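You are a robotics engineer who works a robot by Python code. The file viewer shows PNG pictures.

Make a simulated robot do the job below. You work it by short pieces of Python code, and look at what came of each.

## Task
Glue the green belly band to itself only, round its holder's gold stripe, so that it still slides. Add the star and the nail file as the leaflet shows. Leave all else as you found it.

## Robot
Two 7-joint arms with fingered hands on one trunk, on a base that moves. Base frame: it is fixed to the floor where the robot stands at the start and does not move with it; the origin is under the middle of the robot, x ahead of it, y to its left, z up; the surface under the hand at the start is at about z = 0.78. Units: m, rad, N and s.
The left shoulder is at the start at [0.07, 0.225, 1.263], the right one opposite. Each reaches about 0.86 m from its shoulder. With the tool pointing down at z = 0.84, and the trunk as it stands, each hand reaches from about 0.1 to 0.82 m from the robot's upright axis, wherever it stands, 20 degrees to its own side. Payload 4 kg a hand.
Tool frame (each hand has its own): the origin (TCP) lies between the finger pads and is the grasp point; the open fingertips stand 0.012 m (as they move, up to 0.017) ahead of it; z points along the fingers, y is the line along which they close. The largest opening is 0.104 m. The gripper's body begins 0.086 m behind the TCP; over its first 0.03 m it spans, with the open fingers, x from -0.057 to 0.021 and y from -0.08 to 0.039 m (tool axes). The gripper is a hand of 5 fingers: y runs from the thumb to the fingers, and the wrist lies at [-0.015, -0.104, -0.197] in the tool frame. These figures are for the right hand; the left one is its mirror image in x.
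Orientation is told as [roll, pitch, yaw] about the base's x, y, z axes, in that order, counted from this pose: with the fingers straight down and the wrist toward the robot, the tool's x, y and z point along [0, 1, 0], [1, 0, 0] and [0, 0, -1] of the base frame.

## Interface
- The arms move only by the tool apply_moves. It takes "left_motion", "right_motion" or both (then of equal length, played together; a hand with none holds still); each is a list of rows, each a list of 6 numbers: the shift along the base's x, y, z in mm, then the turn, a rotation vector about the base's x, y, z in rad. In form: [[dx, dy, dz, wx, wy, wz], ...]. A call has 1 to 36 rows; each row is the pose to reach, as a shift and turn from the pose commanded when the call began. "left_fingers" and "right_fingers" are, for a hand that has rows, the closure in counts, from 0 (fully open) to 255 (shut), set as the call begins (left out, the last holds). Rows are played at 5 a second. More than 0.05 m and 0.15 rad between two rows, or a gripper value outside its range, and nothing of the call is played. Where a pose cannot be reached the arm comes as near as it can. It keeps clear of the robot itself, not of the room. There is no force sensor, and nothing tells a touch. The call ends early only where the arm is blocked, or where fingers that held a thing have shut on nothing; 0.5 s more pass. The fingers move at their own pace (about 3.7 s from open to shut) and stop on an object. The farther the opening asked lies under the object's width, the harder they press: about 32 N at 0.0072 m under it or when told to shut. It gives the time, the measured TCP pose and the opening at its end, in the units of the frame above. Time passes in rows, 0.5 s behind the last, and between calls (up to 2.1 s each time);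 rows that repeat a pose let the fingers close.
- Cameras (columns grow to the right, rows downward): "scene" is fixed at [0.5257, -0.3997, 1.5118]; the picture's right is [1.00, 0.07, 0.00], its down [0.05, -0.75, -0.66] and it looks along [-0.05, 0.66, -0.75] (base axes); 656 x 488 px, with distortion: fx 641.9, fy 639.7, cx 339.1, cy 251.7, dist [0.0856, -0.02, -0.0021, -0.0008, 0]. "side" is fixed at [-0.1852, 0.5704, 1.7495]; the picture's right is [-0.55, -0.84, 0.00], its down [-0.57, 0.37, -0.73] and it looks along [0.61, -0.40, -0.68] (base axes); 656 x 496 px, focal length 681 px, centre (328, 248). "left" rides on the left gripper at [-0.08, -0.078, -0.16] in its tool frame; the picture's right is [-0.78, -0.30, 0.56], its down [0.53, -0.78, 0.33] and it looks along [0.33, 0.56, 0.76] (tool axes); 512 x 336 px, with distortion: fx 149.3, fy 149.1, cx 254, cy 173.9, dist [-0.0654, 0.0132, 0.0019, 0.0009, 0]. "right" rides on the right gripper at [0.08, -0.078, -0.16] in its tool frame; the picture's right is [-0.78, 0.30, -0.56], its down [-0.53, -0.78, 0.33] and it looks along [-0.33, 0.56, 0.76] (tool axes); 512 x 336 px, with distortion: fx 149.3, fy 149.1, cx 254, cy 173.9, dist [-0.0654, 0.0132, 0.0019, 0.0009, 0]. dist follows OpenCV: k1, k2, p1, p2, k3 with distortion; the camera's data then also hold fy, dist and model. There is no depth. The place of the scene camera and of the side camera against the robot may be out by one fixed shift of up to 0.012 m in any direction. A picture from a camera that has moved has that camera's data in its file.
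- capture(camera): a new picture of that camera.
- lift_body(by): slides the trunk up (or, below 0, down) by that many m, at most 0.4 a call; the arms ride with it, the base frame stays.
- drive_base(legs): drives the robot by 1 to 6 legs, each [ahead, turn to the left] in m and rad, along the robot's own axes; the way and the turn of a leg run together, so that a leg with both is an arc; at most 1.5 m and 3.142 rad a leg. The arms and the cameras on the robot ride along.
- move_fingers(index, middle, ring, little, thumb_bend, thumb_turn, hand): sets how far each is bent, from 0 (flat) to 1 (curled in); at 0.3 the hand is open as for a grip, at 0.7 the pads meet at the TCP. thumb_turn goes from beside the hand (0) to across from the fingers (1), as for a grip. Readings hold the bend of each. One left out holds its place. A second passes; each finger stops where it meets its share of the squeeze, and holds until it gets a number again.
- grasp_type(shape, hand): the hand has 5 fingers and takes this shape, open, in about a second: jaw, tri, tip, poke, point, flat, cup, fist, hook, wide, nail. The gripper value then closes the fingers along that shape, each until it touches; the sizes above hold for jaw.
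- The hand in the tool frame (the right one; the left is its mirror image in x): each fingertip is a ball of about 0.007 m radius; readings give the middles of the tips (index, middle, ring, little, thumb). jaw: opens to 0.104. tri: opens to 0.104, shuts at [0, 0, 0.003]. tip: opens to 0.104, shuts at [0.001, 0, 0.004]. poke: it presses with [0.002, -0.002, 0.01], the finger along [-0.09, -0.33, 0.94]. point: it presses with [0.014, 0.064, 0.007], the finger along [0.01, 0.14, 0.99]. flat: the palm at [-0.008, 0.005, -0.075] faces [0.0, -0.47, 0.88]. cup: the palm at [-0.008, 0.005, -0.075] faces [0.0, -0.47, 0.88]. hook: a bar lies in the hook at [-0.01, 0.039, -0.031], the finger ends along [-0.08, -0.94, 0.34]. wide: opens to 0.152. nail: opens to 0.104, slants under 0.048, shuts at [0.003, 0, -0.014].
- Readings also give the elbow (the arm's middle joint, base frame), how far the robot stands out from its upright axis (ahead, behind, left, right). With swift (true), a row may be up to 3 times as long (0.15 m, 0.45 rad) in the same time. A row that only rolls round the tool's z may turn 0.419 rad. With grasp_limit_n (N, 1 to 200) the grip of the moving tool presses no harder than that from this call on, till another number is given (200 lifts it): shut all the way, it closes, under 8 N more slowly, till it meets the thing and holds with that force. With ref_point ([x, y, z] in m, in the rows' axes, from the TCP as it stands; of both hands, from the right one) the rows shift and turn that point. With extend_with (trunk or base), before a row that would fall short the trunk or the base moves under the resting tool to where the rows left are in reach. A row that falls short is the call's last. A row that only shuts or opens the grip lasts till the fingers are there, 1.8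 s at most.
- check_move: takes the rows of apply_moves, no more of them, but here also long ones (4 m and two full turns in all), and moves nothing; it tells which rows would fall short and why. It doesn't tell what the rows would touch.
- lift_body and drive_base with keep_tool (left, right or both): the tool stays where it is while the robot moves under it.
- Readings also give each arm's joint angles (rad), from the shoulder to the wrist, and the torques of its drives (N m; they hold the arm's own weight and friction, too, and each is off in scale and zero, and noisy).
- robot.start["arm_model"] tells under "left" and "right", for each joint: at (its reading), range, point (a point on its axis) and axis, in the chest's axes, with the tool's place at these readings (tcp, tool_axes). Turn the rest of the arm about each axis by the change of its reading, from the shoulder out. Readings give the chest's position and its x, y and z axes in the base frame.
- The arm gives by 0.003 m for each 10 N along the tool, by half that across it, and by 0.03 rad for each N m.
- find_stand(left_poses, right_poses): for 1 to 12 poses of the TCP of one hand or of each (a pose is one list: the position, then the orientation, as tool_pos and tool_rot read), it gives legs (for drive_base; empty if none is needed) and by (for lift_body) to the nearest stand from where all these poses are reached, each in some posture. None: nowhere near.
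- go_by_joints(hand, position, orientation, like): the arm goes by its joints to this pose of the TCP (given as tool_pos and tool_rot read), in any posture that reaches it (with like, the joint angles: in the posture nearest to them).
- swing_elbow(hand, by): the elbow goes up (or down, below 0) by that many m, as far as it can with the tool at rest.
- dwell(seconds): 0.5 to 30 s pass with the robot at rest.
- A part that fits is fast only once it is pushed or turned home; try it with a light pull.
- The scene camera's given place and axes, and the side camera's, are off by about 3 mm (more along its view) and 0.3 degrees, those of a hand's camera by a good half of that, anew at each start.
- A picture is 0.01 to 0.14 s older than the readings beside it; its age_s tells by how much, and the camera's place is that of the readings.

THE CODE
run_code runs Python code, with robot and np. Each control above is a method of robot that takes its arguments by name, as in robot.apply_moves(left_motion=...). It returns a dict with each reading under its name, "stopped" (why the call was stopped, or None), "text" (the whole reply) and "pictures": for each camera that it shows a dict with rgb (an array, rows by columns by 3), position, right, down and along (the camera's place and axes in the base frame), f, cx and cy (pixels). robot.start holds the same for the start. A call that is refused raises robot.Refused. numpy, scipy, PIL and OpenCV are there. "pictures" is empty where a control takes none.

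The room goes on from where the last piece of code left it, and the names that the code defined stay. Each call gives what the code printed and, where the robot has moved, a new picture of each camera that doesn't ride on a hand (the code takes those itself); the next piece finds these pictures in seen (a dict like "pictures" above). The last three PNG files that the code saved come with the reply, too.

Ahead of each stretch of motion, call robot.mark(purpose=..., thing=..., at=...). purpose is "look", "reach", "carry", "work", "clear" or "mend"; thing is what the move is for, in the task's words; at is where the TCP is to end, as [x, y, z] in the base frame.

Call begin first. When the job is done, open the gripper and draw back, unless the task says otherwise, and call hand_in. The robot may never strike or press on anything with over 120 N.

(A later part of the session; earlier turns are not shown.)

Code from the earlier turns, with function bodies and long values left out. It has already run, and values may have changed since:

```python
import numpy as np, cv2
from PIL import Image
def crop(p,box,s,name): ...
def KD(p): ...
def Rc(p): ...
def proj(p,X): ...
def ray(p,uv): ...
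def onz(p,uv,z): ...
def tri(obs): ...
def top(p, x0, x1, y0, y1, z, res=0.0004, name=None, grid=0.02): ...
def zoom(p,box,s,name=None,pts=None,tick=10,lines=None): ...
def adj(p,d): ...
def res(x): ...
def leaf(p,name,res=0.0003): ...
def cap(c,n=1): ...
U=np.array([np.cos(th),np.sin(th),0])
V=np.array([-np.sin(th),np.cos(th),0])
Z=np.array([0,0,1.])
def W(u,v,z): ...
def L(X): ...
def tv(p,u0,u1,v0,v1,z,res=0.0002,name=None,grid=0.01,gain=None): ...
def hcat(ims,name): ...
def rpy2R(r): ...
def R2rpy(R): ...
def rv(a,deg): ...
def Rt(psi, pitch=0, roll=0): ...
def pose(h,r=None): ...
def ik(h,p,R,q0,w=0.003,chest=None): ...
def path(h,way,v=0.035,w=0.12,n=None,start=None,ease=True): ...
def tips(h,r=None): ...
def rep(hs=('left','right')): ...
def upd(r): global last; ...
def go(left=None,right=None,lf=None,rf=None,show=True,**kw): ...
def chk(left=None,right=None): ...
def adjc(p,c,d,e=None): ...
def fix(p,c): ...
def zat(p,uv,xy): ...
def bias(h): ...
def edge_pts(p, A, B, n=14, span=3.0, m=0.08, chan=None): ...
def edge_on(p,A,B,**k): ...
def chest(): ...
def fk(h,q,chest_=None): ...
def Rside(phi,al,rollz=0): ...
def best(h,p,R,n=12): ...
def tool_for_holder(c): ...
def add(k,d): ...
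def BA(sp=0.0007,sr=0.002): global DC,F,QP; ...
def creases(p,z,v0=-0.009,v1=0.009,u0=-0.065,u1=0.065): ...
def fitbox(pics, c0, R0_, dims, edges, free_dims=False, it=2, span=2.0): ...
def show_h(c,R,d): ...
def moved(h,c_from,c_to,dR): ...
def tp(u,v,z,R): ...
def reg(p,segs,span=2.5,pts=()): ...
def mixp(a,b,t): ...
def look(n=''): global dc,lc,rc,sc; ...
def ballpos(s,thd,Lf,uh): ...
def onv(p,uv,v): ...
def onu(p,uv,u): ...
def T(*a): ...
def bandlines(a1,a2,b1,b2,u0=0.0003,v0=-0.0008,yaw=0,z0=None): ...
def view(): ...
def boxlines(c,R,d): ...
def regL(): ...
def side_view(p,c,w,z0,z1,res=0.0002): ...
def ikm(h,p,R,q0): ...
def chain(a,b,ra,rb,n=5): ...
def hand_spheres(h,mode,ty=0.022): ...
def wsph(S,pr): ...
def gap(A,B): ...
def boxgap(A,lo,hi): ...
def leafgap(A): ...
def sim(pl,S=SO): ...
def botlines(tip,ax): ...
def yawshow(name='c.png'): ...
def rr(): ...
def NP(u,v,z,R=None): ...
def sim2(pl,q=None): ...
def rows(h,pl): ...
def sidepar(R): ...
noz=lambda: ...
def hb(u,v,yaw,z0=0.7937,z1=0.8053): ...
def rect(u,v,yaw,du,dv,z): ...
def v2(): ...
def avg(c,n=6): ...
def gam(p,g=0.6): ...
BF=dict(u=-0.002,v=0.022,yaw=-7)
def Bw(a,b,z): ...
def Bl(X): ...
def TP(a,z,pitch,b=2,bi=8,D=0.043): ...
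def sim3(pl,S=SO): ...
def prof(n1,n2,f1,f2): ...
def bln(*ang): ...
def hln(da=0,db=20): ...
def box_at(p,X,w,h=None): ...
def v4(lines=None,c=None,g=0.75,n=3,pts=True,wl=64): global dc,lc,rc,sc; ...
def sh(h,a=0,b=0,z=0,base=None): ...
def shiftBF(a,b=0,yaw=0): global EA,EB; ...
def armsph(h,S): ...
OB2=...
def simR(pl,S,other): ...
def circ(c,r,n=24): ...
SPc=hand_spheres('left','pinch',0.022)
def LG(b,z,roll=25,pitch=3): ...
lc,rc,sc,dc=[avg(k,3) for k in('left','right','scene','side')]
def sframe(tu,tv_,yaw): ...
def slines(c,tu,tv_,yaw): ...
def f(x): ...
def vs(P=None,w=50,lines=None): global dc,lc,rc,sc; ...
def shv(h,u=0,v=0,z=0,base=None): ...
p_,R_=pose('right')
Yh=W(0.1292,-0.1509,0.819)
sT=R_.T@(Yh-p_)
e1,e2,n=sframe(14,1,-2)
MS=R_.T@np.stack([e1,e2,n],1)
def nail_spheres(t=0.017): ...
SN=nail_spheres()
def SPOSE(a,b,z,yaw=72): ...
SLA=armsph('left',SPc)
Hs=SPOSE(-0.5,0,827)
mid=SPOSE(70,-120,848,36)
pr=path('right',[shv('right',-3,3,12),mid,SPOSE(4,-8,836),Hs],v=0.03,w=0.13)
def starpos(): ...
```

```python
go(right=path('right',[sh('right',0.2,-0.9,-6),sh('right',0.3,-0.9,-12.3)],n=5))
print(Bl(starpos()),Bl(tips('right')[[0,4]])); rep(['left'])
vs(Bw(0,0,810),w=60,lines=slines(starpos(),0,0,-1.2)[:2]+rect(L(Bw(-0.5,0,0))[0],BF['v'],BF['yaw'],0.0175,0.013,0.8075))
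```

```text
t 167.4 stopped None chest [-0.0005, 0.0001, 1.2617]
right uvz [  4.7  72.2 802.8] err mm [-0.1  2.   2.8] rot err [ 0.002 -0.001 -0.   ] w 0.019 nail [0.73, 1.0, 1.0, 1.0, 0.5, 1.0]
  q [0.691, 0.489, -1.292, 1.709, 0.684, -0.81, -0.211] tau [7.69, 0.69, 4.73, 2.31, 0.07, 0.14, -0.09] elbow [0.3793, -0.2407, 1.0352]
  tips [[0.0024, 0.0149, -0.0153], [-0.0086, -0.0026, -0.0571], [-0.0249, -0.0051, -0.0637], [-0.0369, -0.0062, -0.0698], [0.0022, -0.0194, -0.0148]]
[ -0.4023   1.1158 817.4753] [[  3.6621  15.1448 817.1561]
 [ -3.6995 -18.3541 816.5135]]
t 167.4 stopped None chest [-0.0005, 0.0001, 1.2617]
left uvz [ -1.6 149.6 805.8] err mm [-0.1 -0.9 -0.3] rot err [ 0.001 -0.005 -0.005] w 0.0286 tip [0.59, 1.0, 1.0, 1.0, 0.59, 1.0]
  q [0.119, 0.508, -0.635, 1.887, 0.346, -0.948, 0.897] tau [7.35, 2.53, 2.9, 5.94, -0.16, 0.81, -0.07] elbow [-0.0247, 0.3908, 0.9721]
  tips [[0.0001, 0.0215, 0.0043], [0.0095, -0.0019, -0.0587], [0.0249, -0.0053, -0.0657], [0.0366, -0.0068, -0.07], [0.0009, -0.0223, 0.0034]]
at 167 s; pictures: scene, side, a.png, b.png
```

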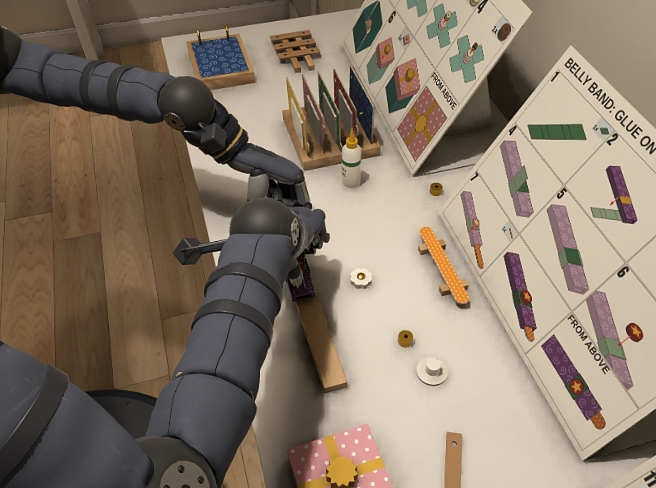

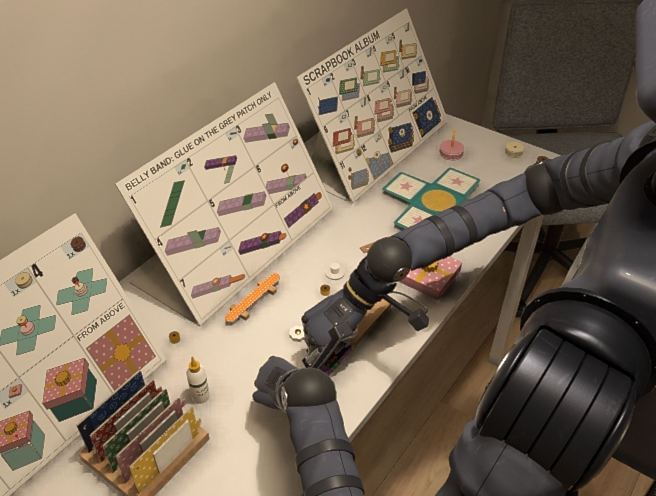

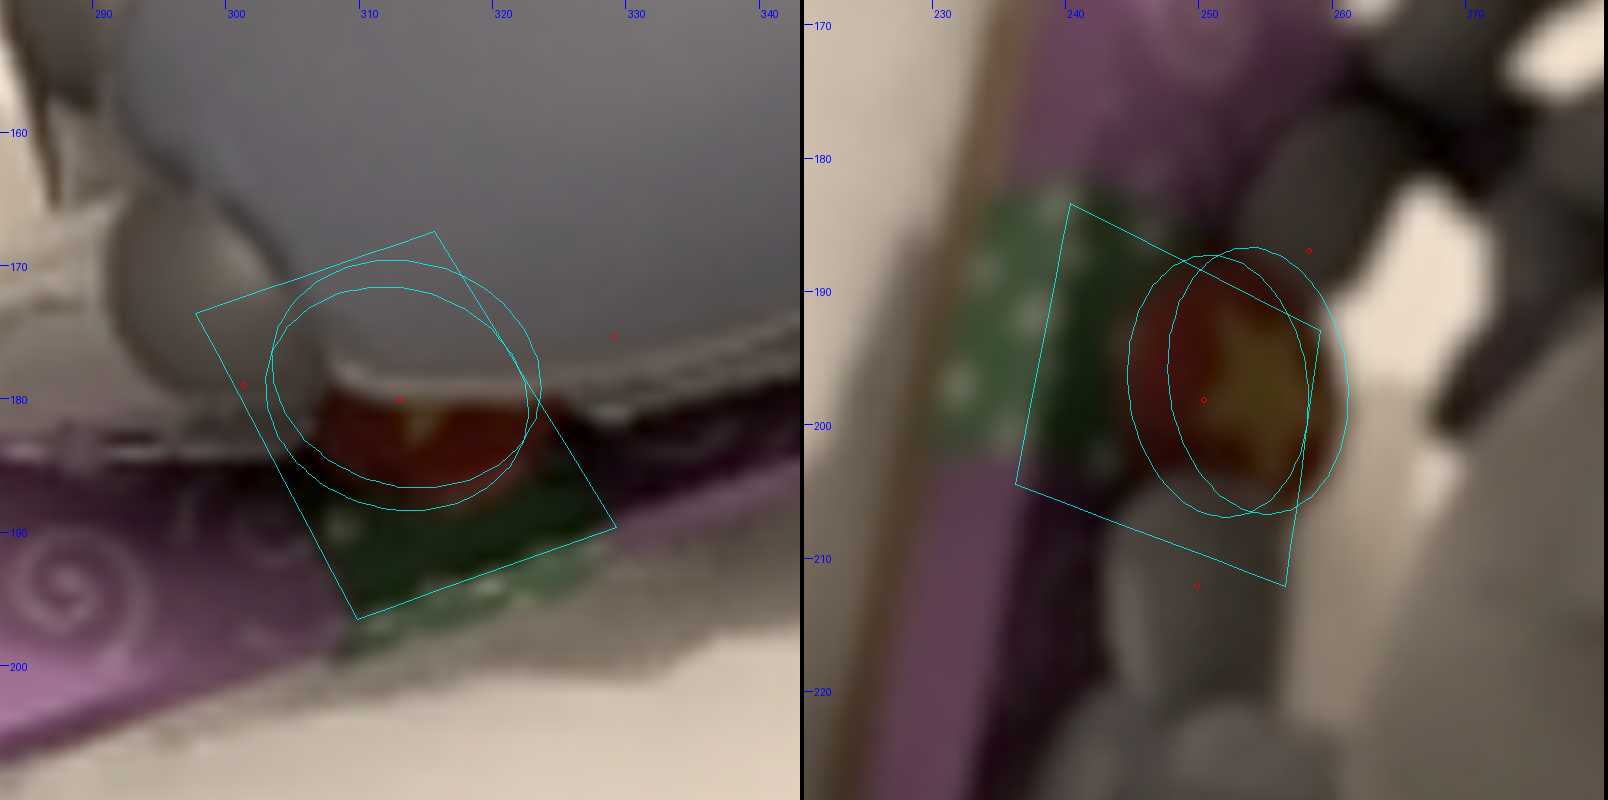

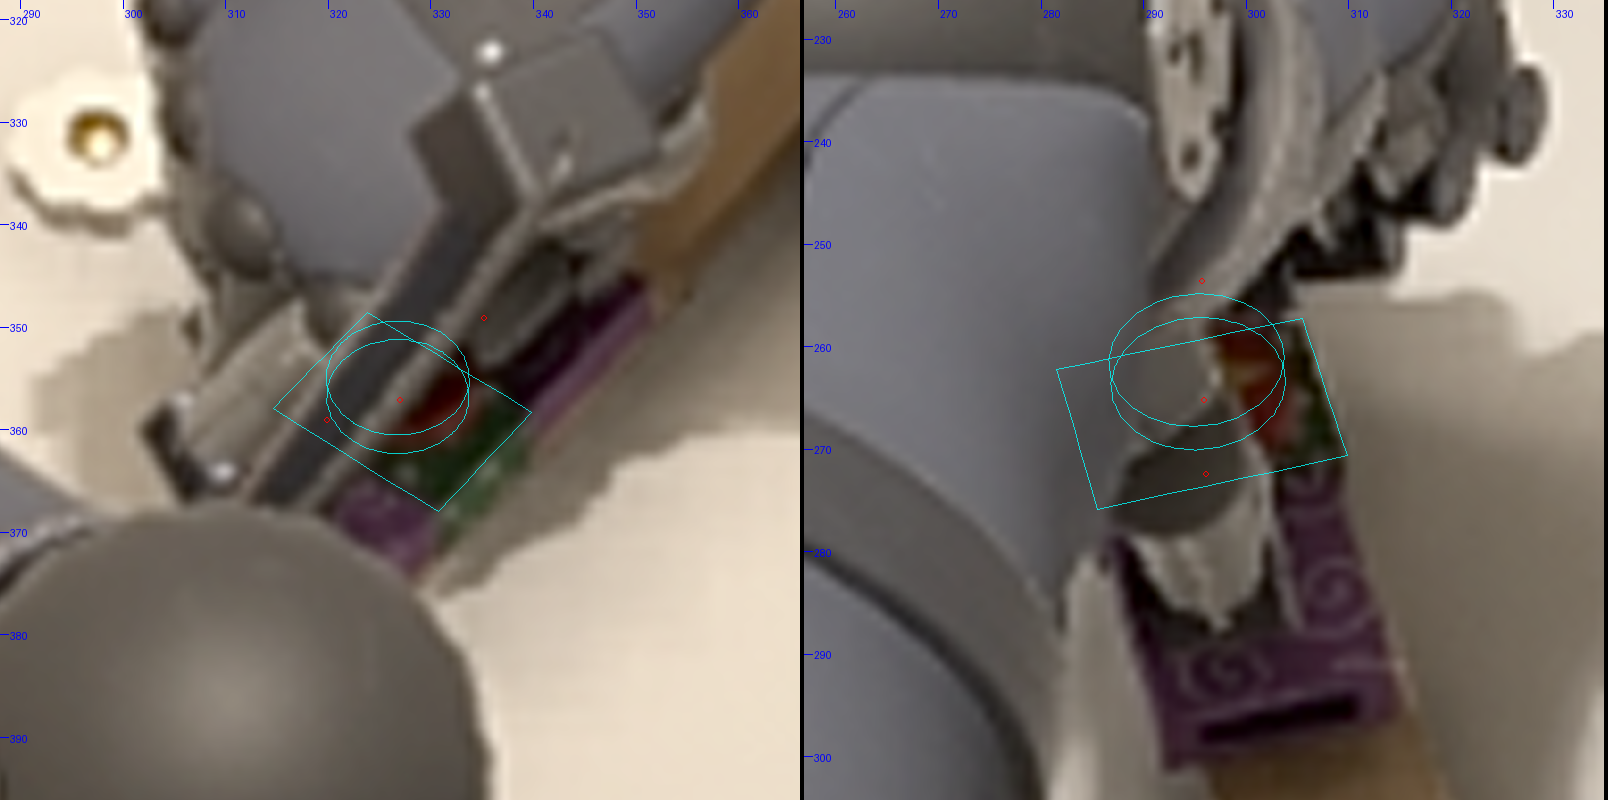

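```python
go(right=[sh('right',0,0,z) for z in(2,3.5,3.5,3.5)],rf=166)
print(Bl(tips('right')[[0,4]]))
SC=Bw(-0.5,0,813.5)
vs(Bw(0,0,810),w=60,lines=slines(SC,0,0,-1.2)[:2]+rect(L(Bw(-0.5,0,0))[0],BF['v'],BF['yaw'],0.0175,0.013,0.8075))
```

```text
t 168.7 stopped None chest [-0.0001, 0.0003, 1.2616]
right uvz [  3.1  70.3 802.9] err mm [-1.7  0.1 -0.6] rot err [-0.004  0.002 -0.   ] w 0.0369 nail [0.66, 0.94, 0.96, 0.99, 0.45, 1.0]
  q [0.691, 0.489, -1.292, 1.712, 0.684, -0.819, -0.209] tau [9.73, -0.01, 7.03, 3.83, 0.05, 0.75, -0.02] elbow [0.3793, -0.2407, 1.0352]
  tips [[0.0021, 0.0251, -0.0144], [-0.0093, -0.0035, -0.0478], [-0.0256, -0.007, -0.0556], [-0.0368, -0.0082, -0.0647], [0.0021, -0.0266, -0.0149]]
[[  4.93    23.0458 816.4077]
 [ -6.7461 -27.319  816.8416]]
at 169 s; pictures: scene, side, a.png, b.png
```

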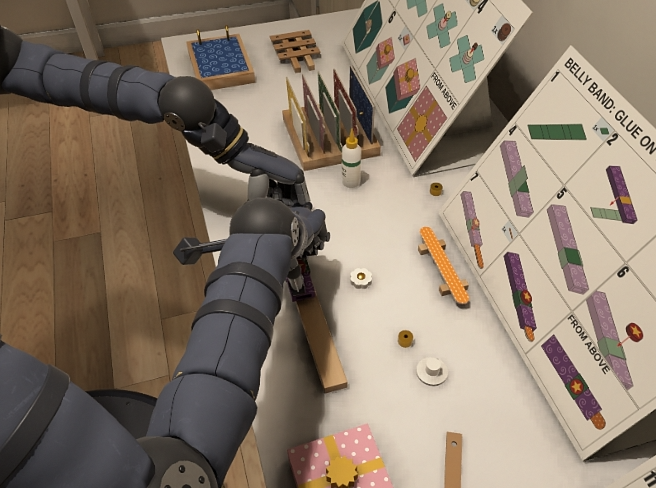

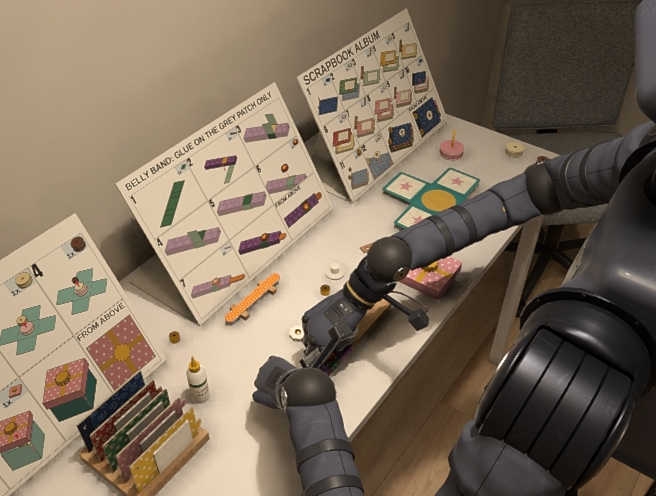

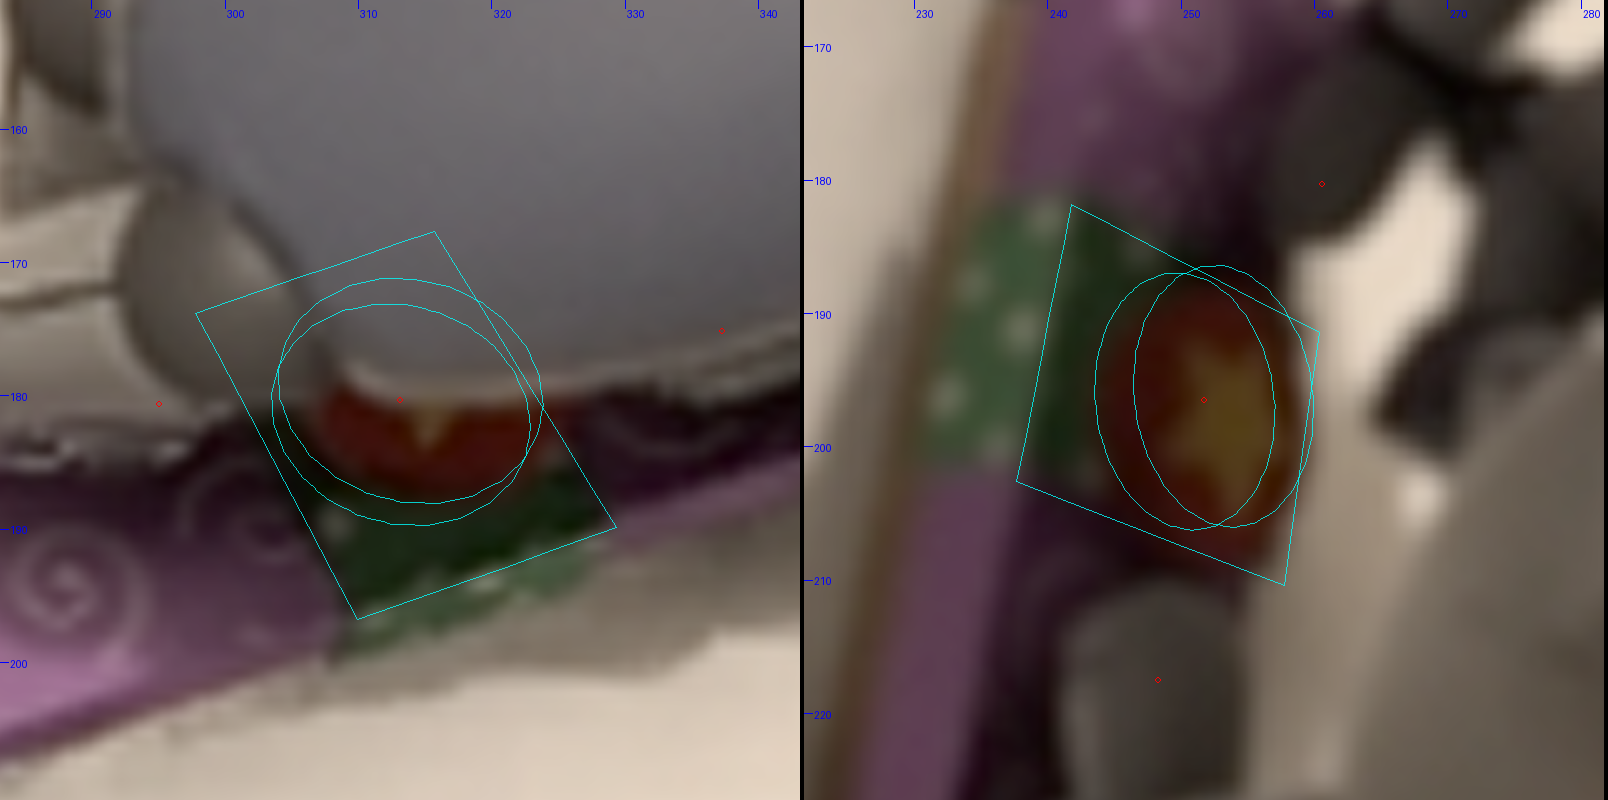

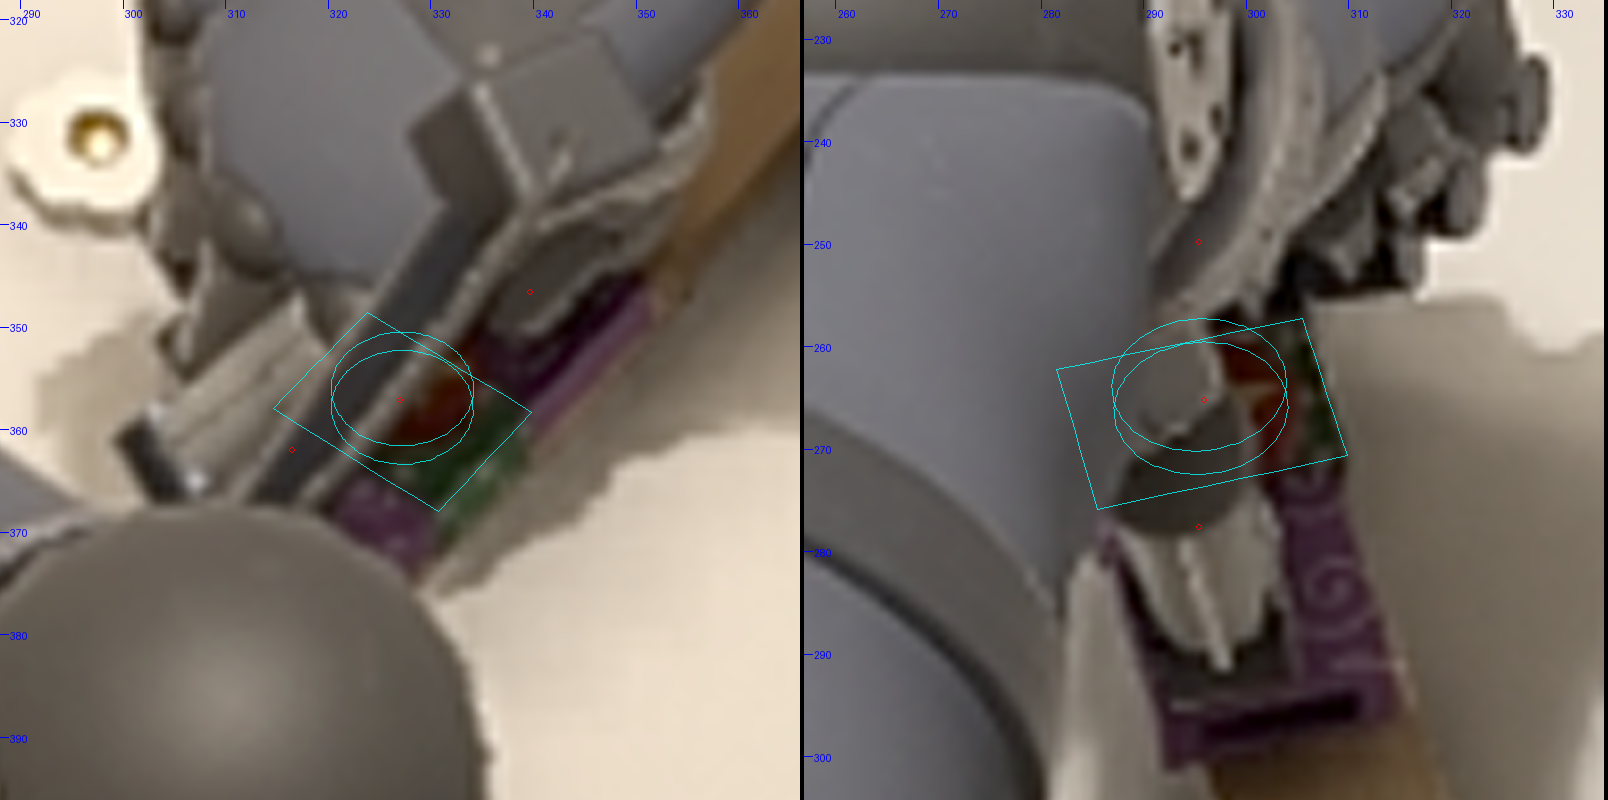

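```python
for p,uv in((lc,(315.2,184.3)),(rc,(253.6,198.2)),(sc,(303.2,263.3))):
    print(Bl(onz(p,uv,0.814)))
SC=Bw(-0.3,-2.2,814)
hcat([zoom(gam(p,0.45),box_at(p,SC,40),14,None,tick=5,lines=slines(SC,0,0,-1.2)) for p in(lc,rc,sc)],'a.png')
```

```text
[ -7.4066   1.8133 814.    ]
[ -0.2478  -2.6709 814.    ]
[ 10.1155  -2.6882 814.    ]
at 169 s; pictures: a.png
```

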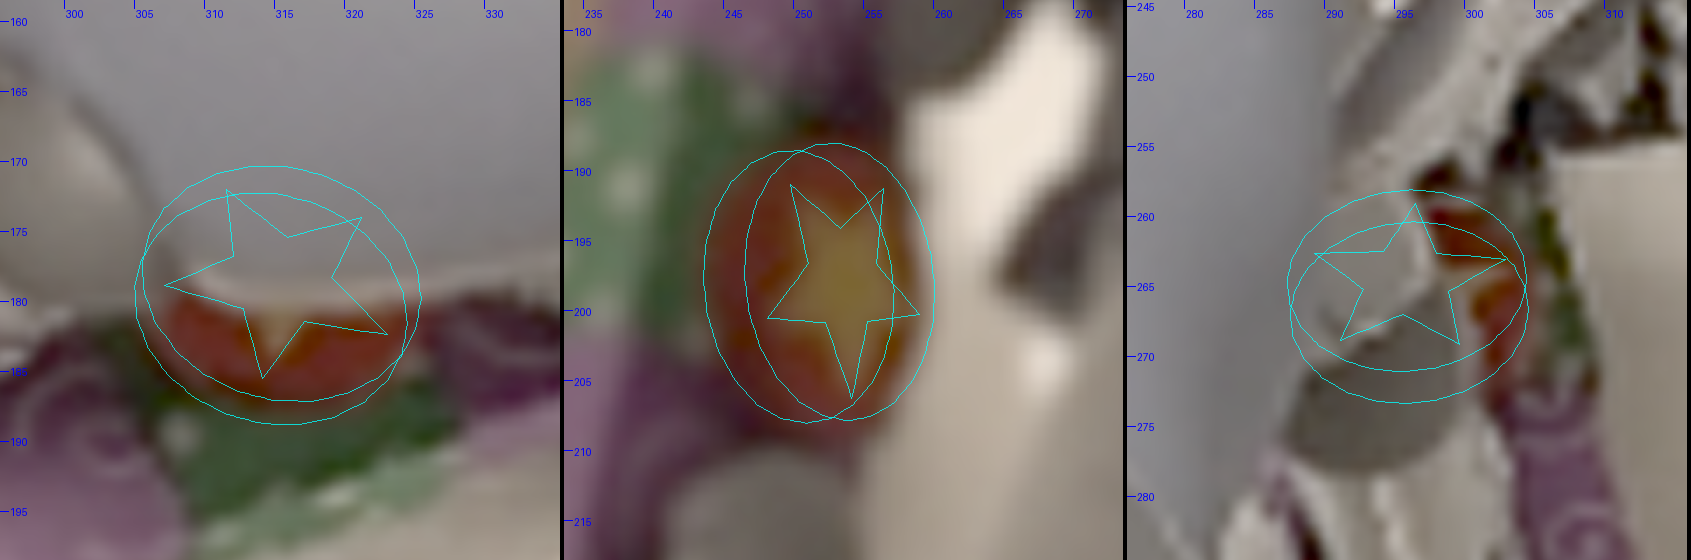

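```python
robot.mark(purpose='work',thing='star (centre it and press it on the band)',at=[float(x) for x in Bw(0,0,808)])
pr=[sh('right',a,b,z) for a,b,z in((3,2,0.3),(6,4.5,0.3),(7,6.8,0.3),(7,8.9,0.3),(7,8.9,0.3),(6.5,7,3))]
Rp=Rt(75,0,4)
def NPp(a,b,z): return Bw(a,b,z)-Rp@np.array([0.003,-0.0005,-0.0145]),Rp
pr+=path('right',[NPp(0.3,-0.5,830)],start=pr[-1],n=3,ease=False)
go(right=pr)
print(Bl(tips('right')[[0,4]]))
SC=Bw(-0.3,0,814)
lc,rc,sc,dc=[avg(k,3) for k in('left','right','scene','side')]
hcat([zoom(gam(p,0.5),box_at(p,SC,44),13,None,tick=5,lines=slines(SC,0,0,-1.2)) for p in(lc,rc,sc)],'a.png')
```

```text
t 170.9 stopped None chest [-0.0, 0.0002, 1.2616]
right uvz [  2.5  72.9 815.2] err mm [-0.3  0.9 -0.5] rot err [0.003 0.001 0.001] w 0.0362 nail [0.67, 0.93, 0.95, 0.96, 0.46, 1.0]
  q [0.75, 0.483, -1.271, 1.658, 0.958, -0.859, -0.284] tau [10.17, 0.35, 7.29, 3.32, 0.28, 0.8, -0.07] elbow [0.3918, -0.2336, 1.0442]
  tips [[0.0019, 0.0247, -0.0141], [-0.0097, -0.0039, -0.0472], [-0.0246, -0.0075, -0.055], [-0.0358, -0.0084, -0.0618], [0.0013, -0.0256, -0.0154]]
[[  7.0536  24.582  829.2095]
 [ -4.3848 -24.4067 830.3969]]
at 171 s; pictures: scene, side, a.png
```

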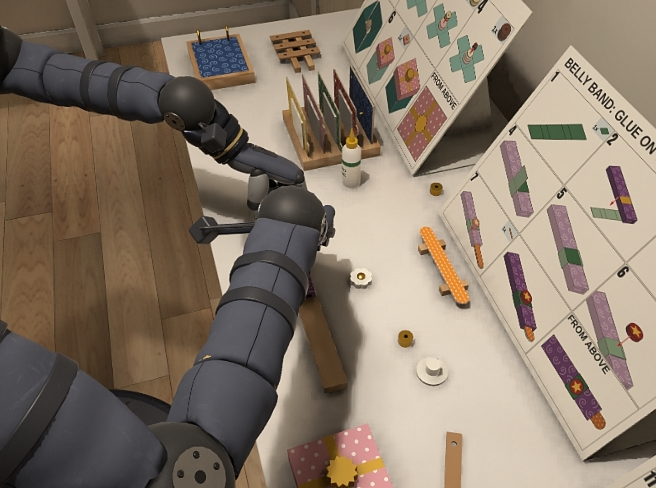

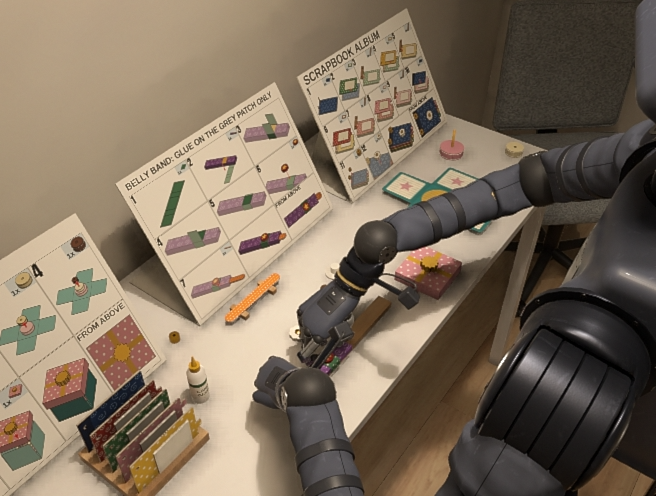

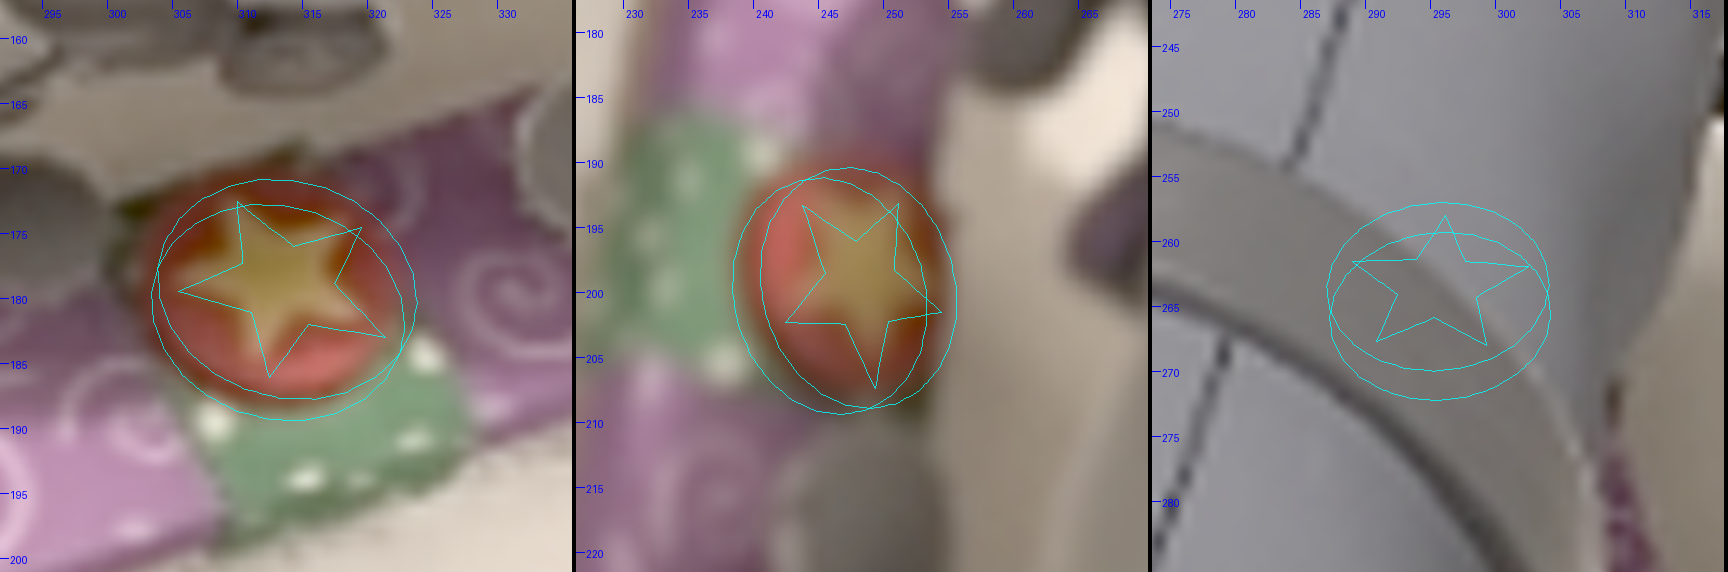

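```python
X0=T((lc,(312.6,178.2)),(rc,(248.3,198.2))); print(Bl(X0))
pr=[sh('right',-0.3,0.5,z) for z in(0,-0.5,-1,-2,-3.5,-5.5,-8,-11,-14)]
go(right=pr+[pr[-1]]*8,rf=243,grasp_limit_n=10)
print(Bl(tips('right')[[0,4]])); rep(['left'])
lc,rc,sc,dc=[avg(k,3) for k in('left','right','scene','side')]
hcat([zoom(gam(p,0.5),box_at(p,SC,54),11,None,tick=5,lines=slines(X0,0,0,-1.2)[:1]) for p in(lc,rc,dc)],'a.png')
```

```text
[ -1.4  74.4 814.5] [array([0. , 0.7]), array([0.6, 0.3])]
[  0.1048   1.3767 814.4723]
t 175.8 stopped None chest [-0.0027, -0.0003, 1.2618]
right uvz [  2.6  74.2 807.7] err mm [0.1 1.8 6. ] rot err [ 0.011 -0.     0.002] w 0.0062 nail [0.74, 0.93, 0.95, 0.96, 0.5, 1.0]
  q [0.74, 0.475, -1.272, 1.63, 0.96, -0.834, -0.302] tau [6.94, 1.47, 2.54, 1.1, -0.13, -0.53, -0.22] elbow [0.3877, -0.2356, 1.0409]
  tips [[0.0027, 0.0109, -0.014], [-0.0097, -0.0039, -0.0472], [-0.0246, -0.0075, -0.055], [-0.0365, -0.0085, -0.0611], [0.0032, -0.0095, -0.0147]]
[[  3.01    12.6207 821.5923]
 [ -2.3437  -7.0782 822.0306]]
t 175.8 stopped None chest [-0.0027, -0.0003, 1.2618]
left uvz [ -2.  150.5 806.3] err mm [-0.4  0.   0.2] rot err [ 0.001 -0.005 -0.005] w 0.0289 tip [0.59, 1.0, 1.0, 1.0, 0.59, 1.0]
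  q [0.119, 0.506, -0.635, 1.887, 0.344, -0.948, 0.899] tau [7.35, 3.43, 2.99, 6.09, -0.09, 0.74, -0.13] elbow [-0.0222, 0.3937, 0.9731]
  tips [[0.0001, 0.0215, 0.0043], [0.0095, -0.0019, -0.0587], [0.0249, -0.0053, -0.0657], [0.0366, -0.0068, -0.07], [0.0004, -0.021, 0.0026]]
at 177 s; pictures: scene, side, a.png
```

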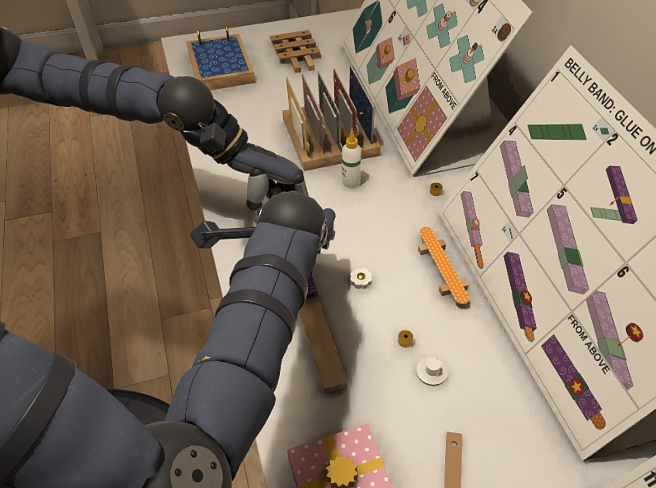

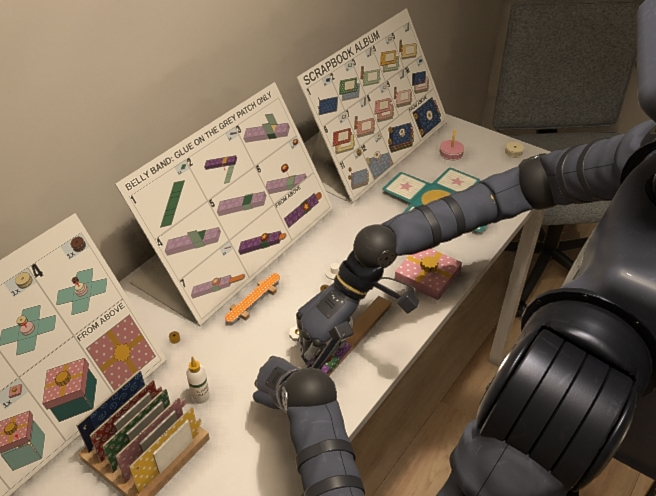

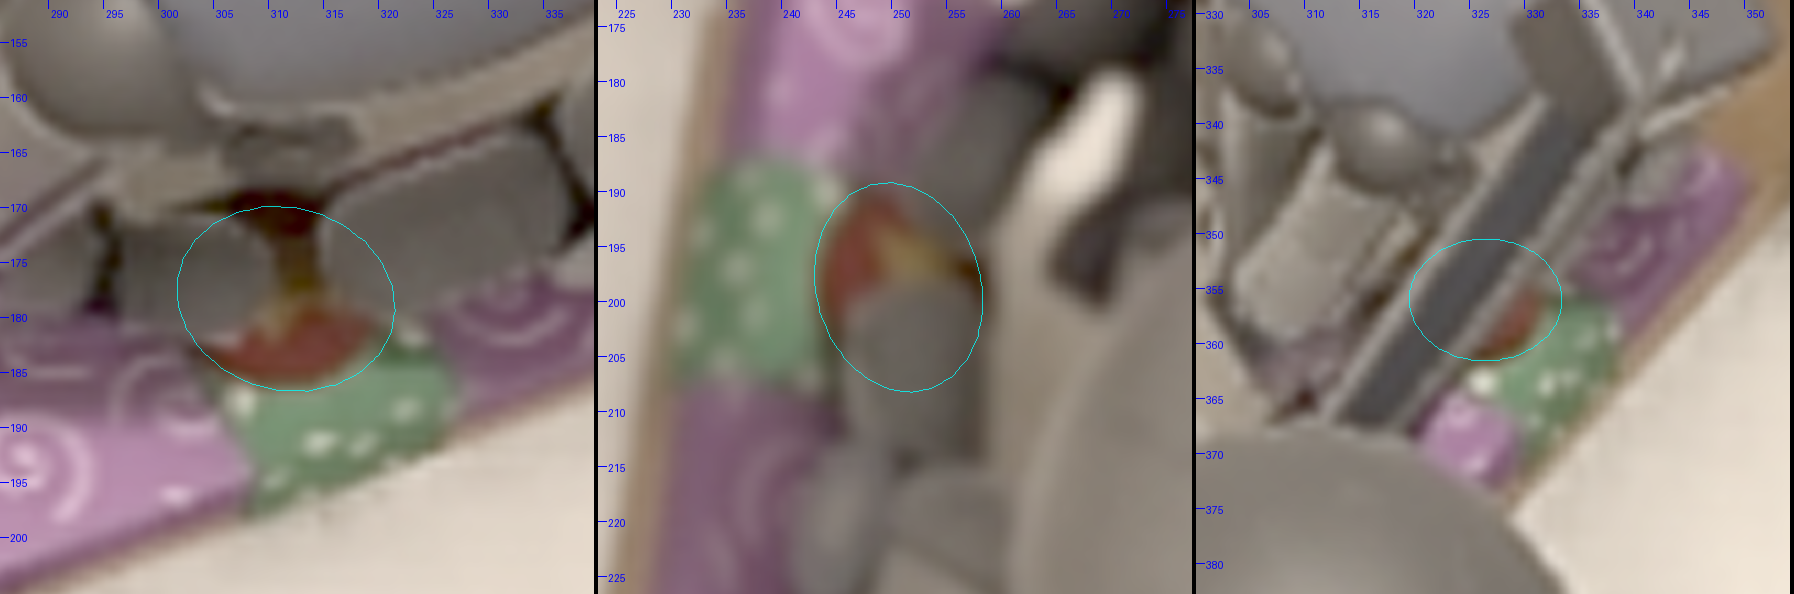

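```python
robot.mark(purpose='work',thing='star (light tug to check it is fast and the band slides)',at=[float(x) for x in Bw(0,-5,803)])
go(right=[sh('right',0,0,z) for z in(4,8,10.5)],show=False)
lcA=avg('left',3)
Rq=Rt(82,0,2)
def IX(a,b,z): return Bw(a,b,z)-Rq@np.array([0.002,0.0235,-0.0142])-np.array(-0.3*U+0.9*V-0.5*Z)/1000,Rq
pr=[sh('right',0,0,0.5),sh('right',0,0,1)]+path('right',[IX(3,25,826),IX(2,24,819.5),IX(1.2,22,817.6)],start=sh('right',0,0,1),n=5,ease=False)+[IX(0.8,20.2,817.6),IX(0.8,18.6,817.6),IX(0.8,17,817.6)]
go(right=pr,rf=173,grasp_limit_n=2)
print(Bl(tips('right')[[0,4]]))
lcB=avg('left',3); rc=avg('right',3)
hcat([zoom(gam(p,0.5),(285,155,345,210),14,None,tick=5) for p in(lcA,lcB)],'a.png')
zoom(gam(rc,0.5),box_at(rc,SC,54),14,'b.png',tick=5)
```

```text
t 180.7 stopped None chest [0.0007, 0.0, 1.2618]
right uvz [ -1.7  66.3 802.2] err mm [-0.9  0.9 -1.8] rot err [-0.     0.005 -0.002] w 0.0341 nail [0.68, 0.93, 0.95, 0.96, 0.5, 1.0]
  q [0.77, 0.482, -1.288, 1.581, 1.147, -0.852, -0.515] tau [10.16, 1.02, 7.33, 3.41, 0.36, 0.58, -0.08] elbow [0.3939, -0.2304, 1.0499]
  tips [[0.0013, 0.0239, -0.0142], [-0.0097, -0.0039, -0.0472], [-0.0246, -0.0075, -0.055], [-0.0365, -0.0085, -0.0611], [0.0025, -0.0247, -0.0155]]
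[[  1.0745  17.2552 816.3785]
 [ -5.9973 -30.8447 817.5933]]
at 181 s; pictures: scene, side, a.png, b.png
```

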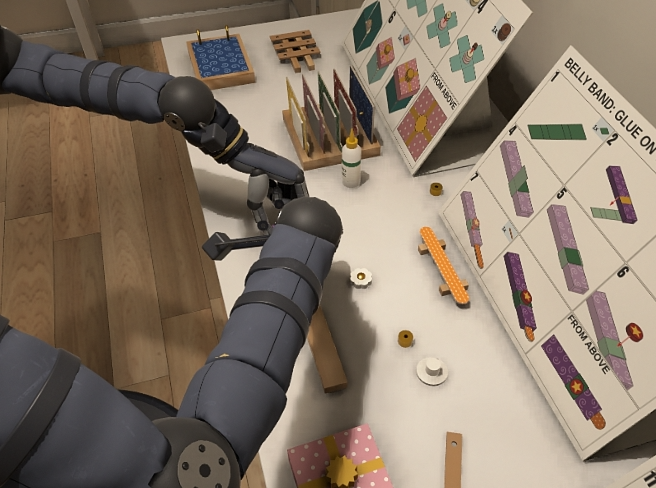

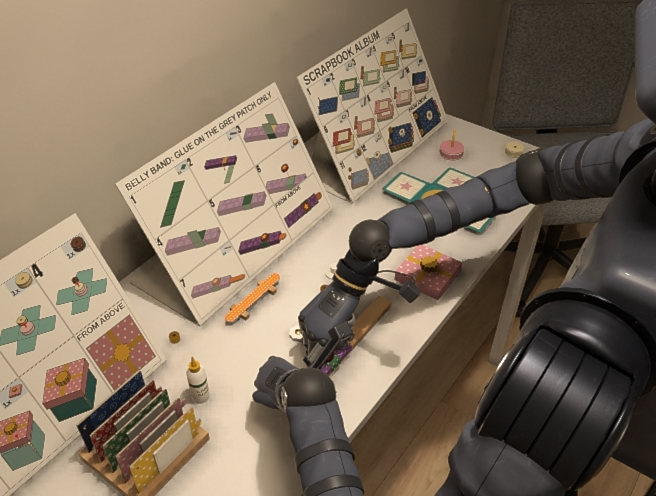

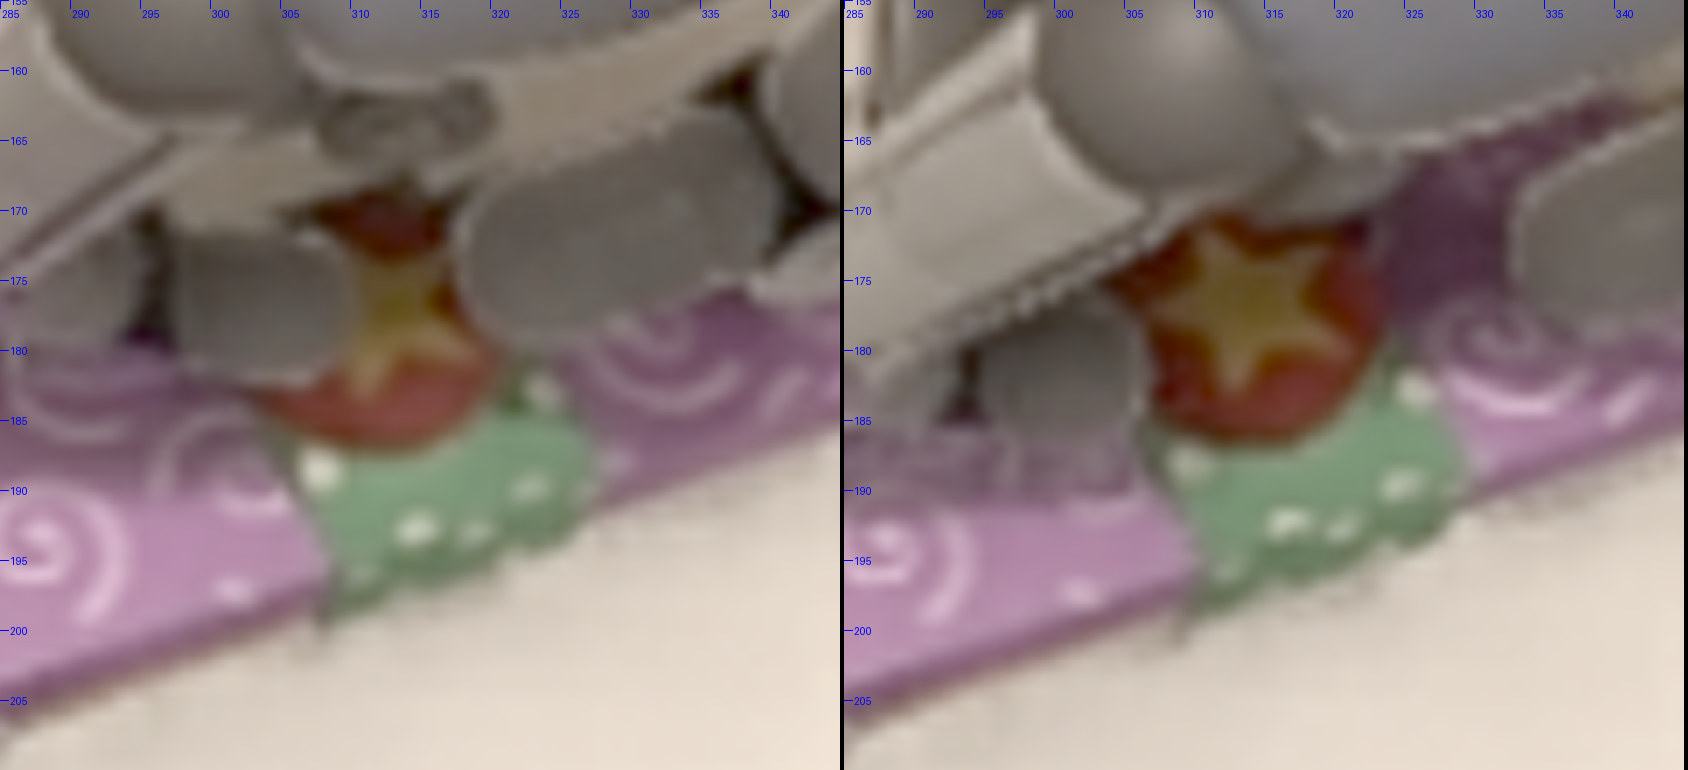

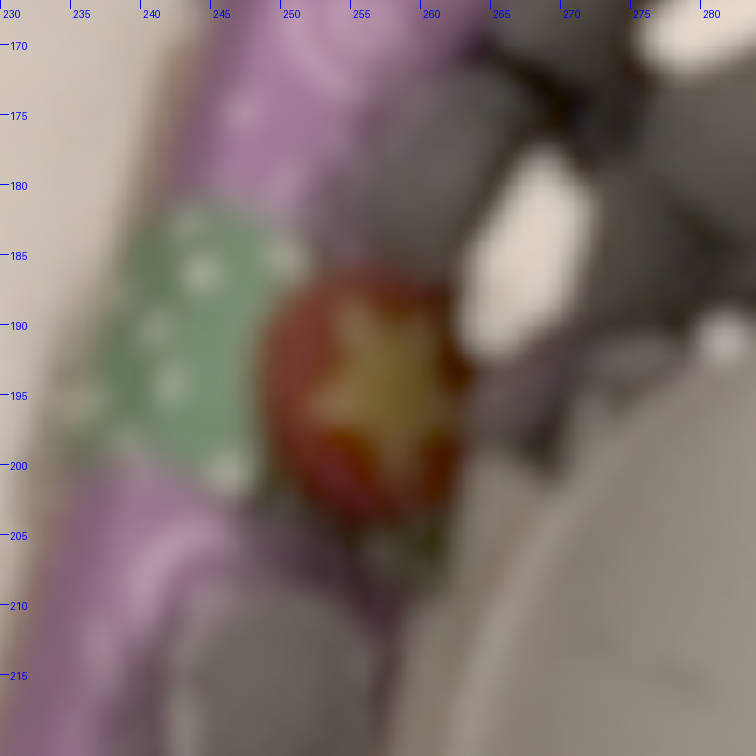

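```python
sc,dc=avg('scene',4),avg('side',4); lc=lcB
a=tv(sc,0.18,0.235,-0.06,0.12,0.795,res=0.00012); b=tv(dc,0.18,0.235,-0.06,0.12,0.795,res=0.00012)
im=Image.new('RGB',(a.width,a.height*2)); im.paste(a,(0,0)); im.paste(b,(0,a.height)); im.save('a.png')
Image.fromarray(lc['rgb']).resize((1280,840),Image.BICUBIC).save('b.png')
```

```text
at 181 s; pictures: a.png, b.png
```

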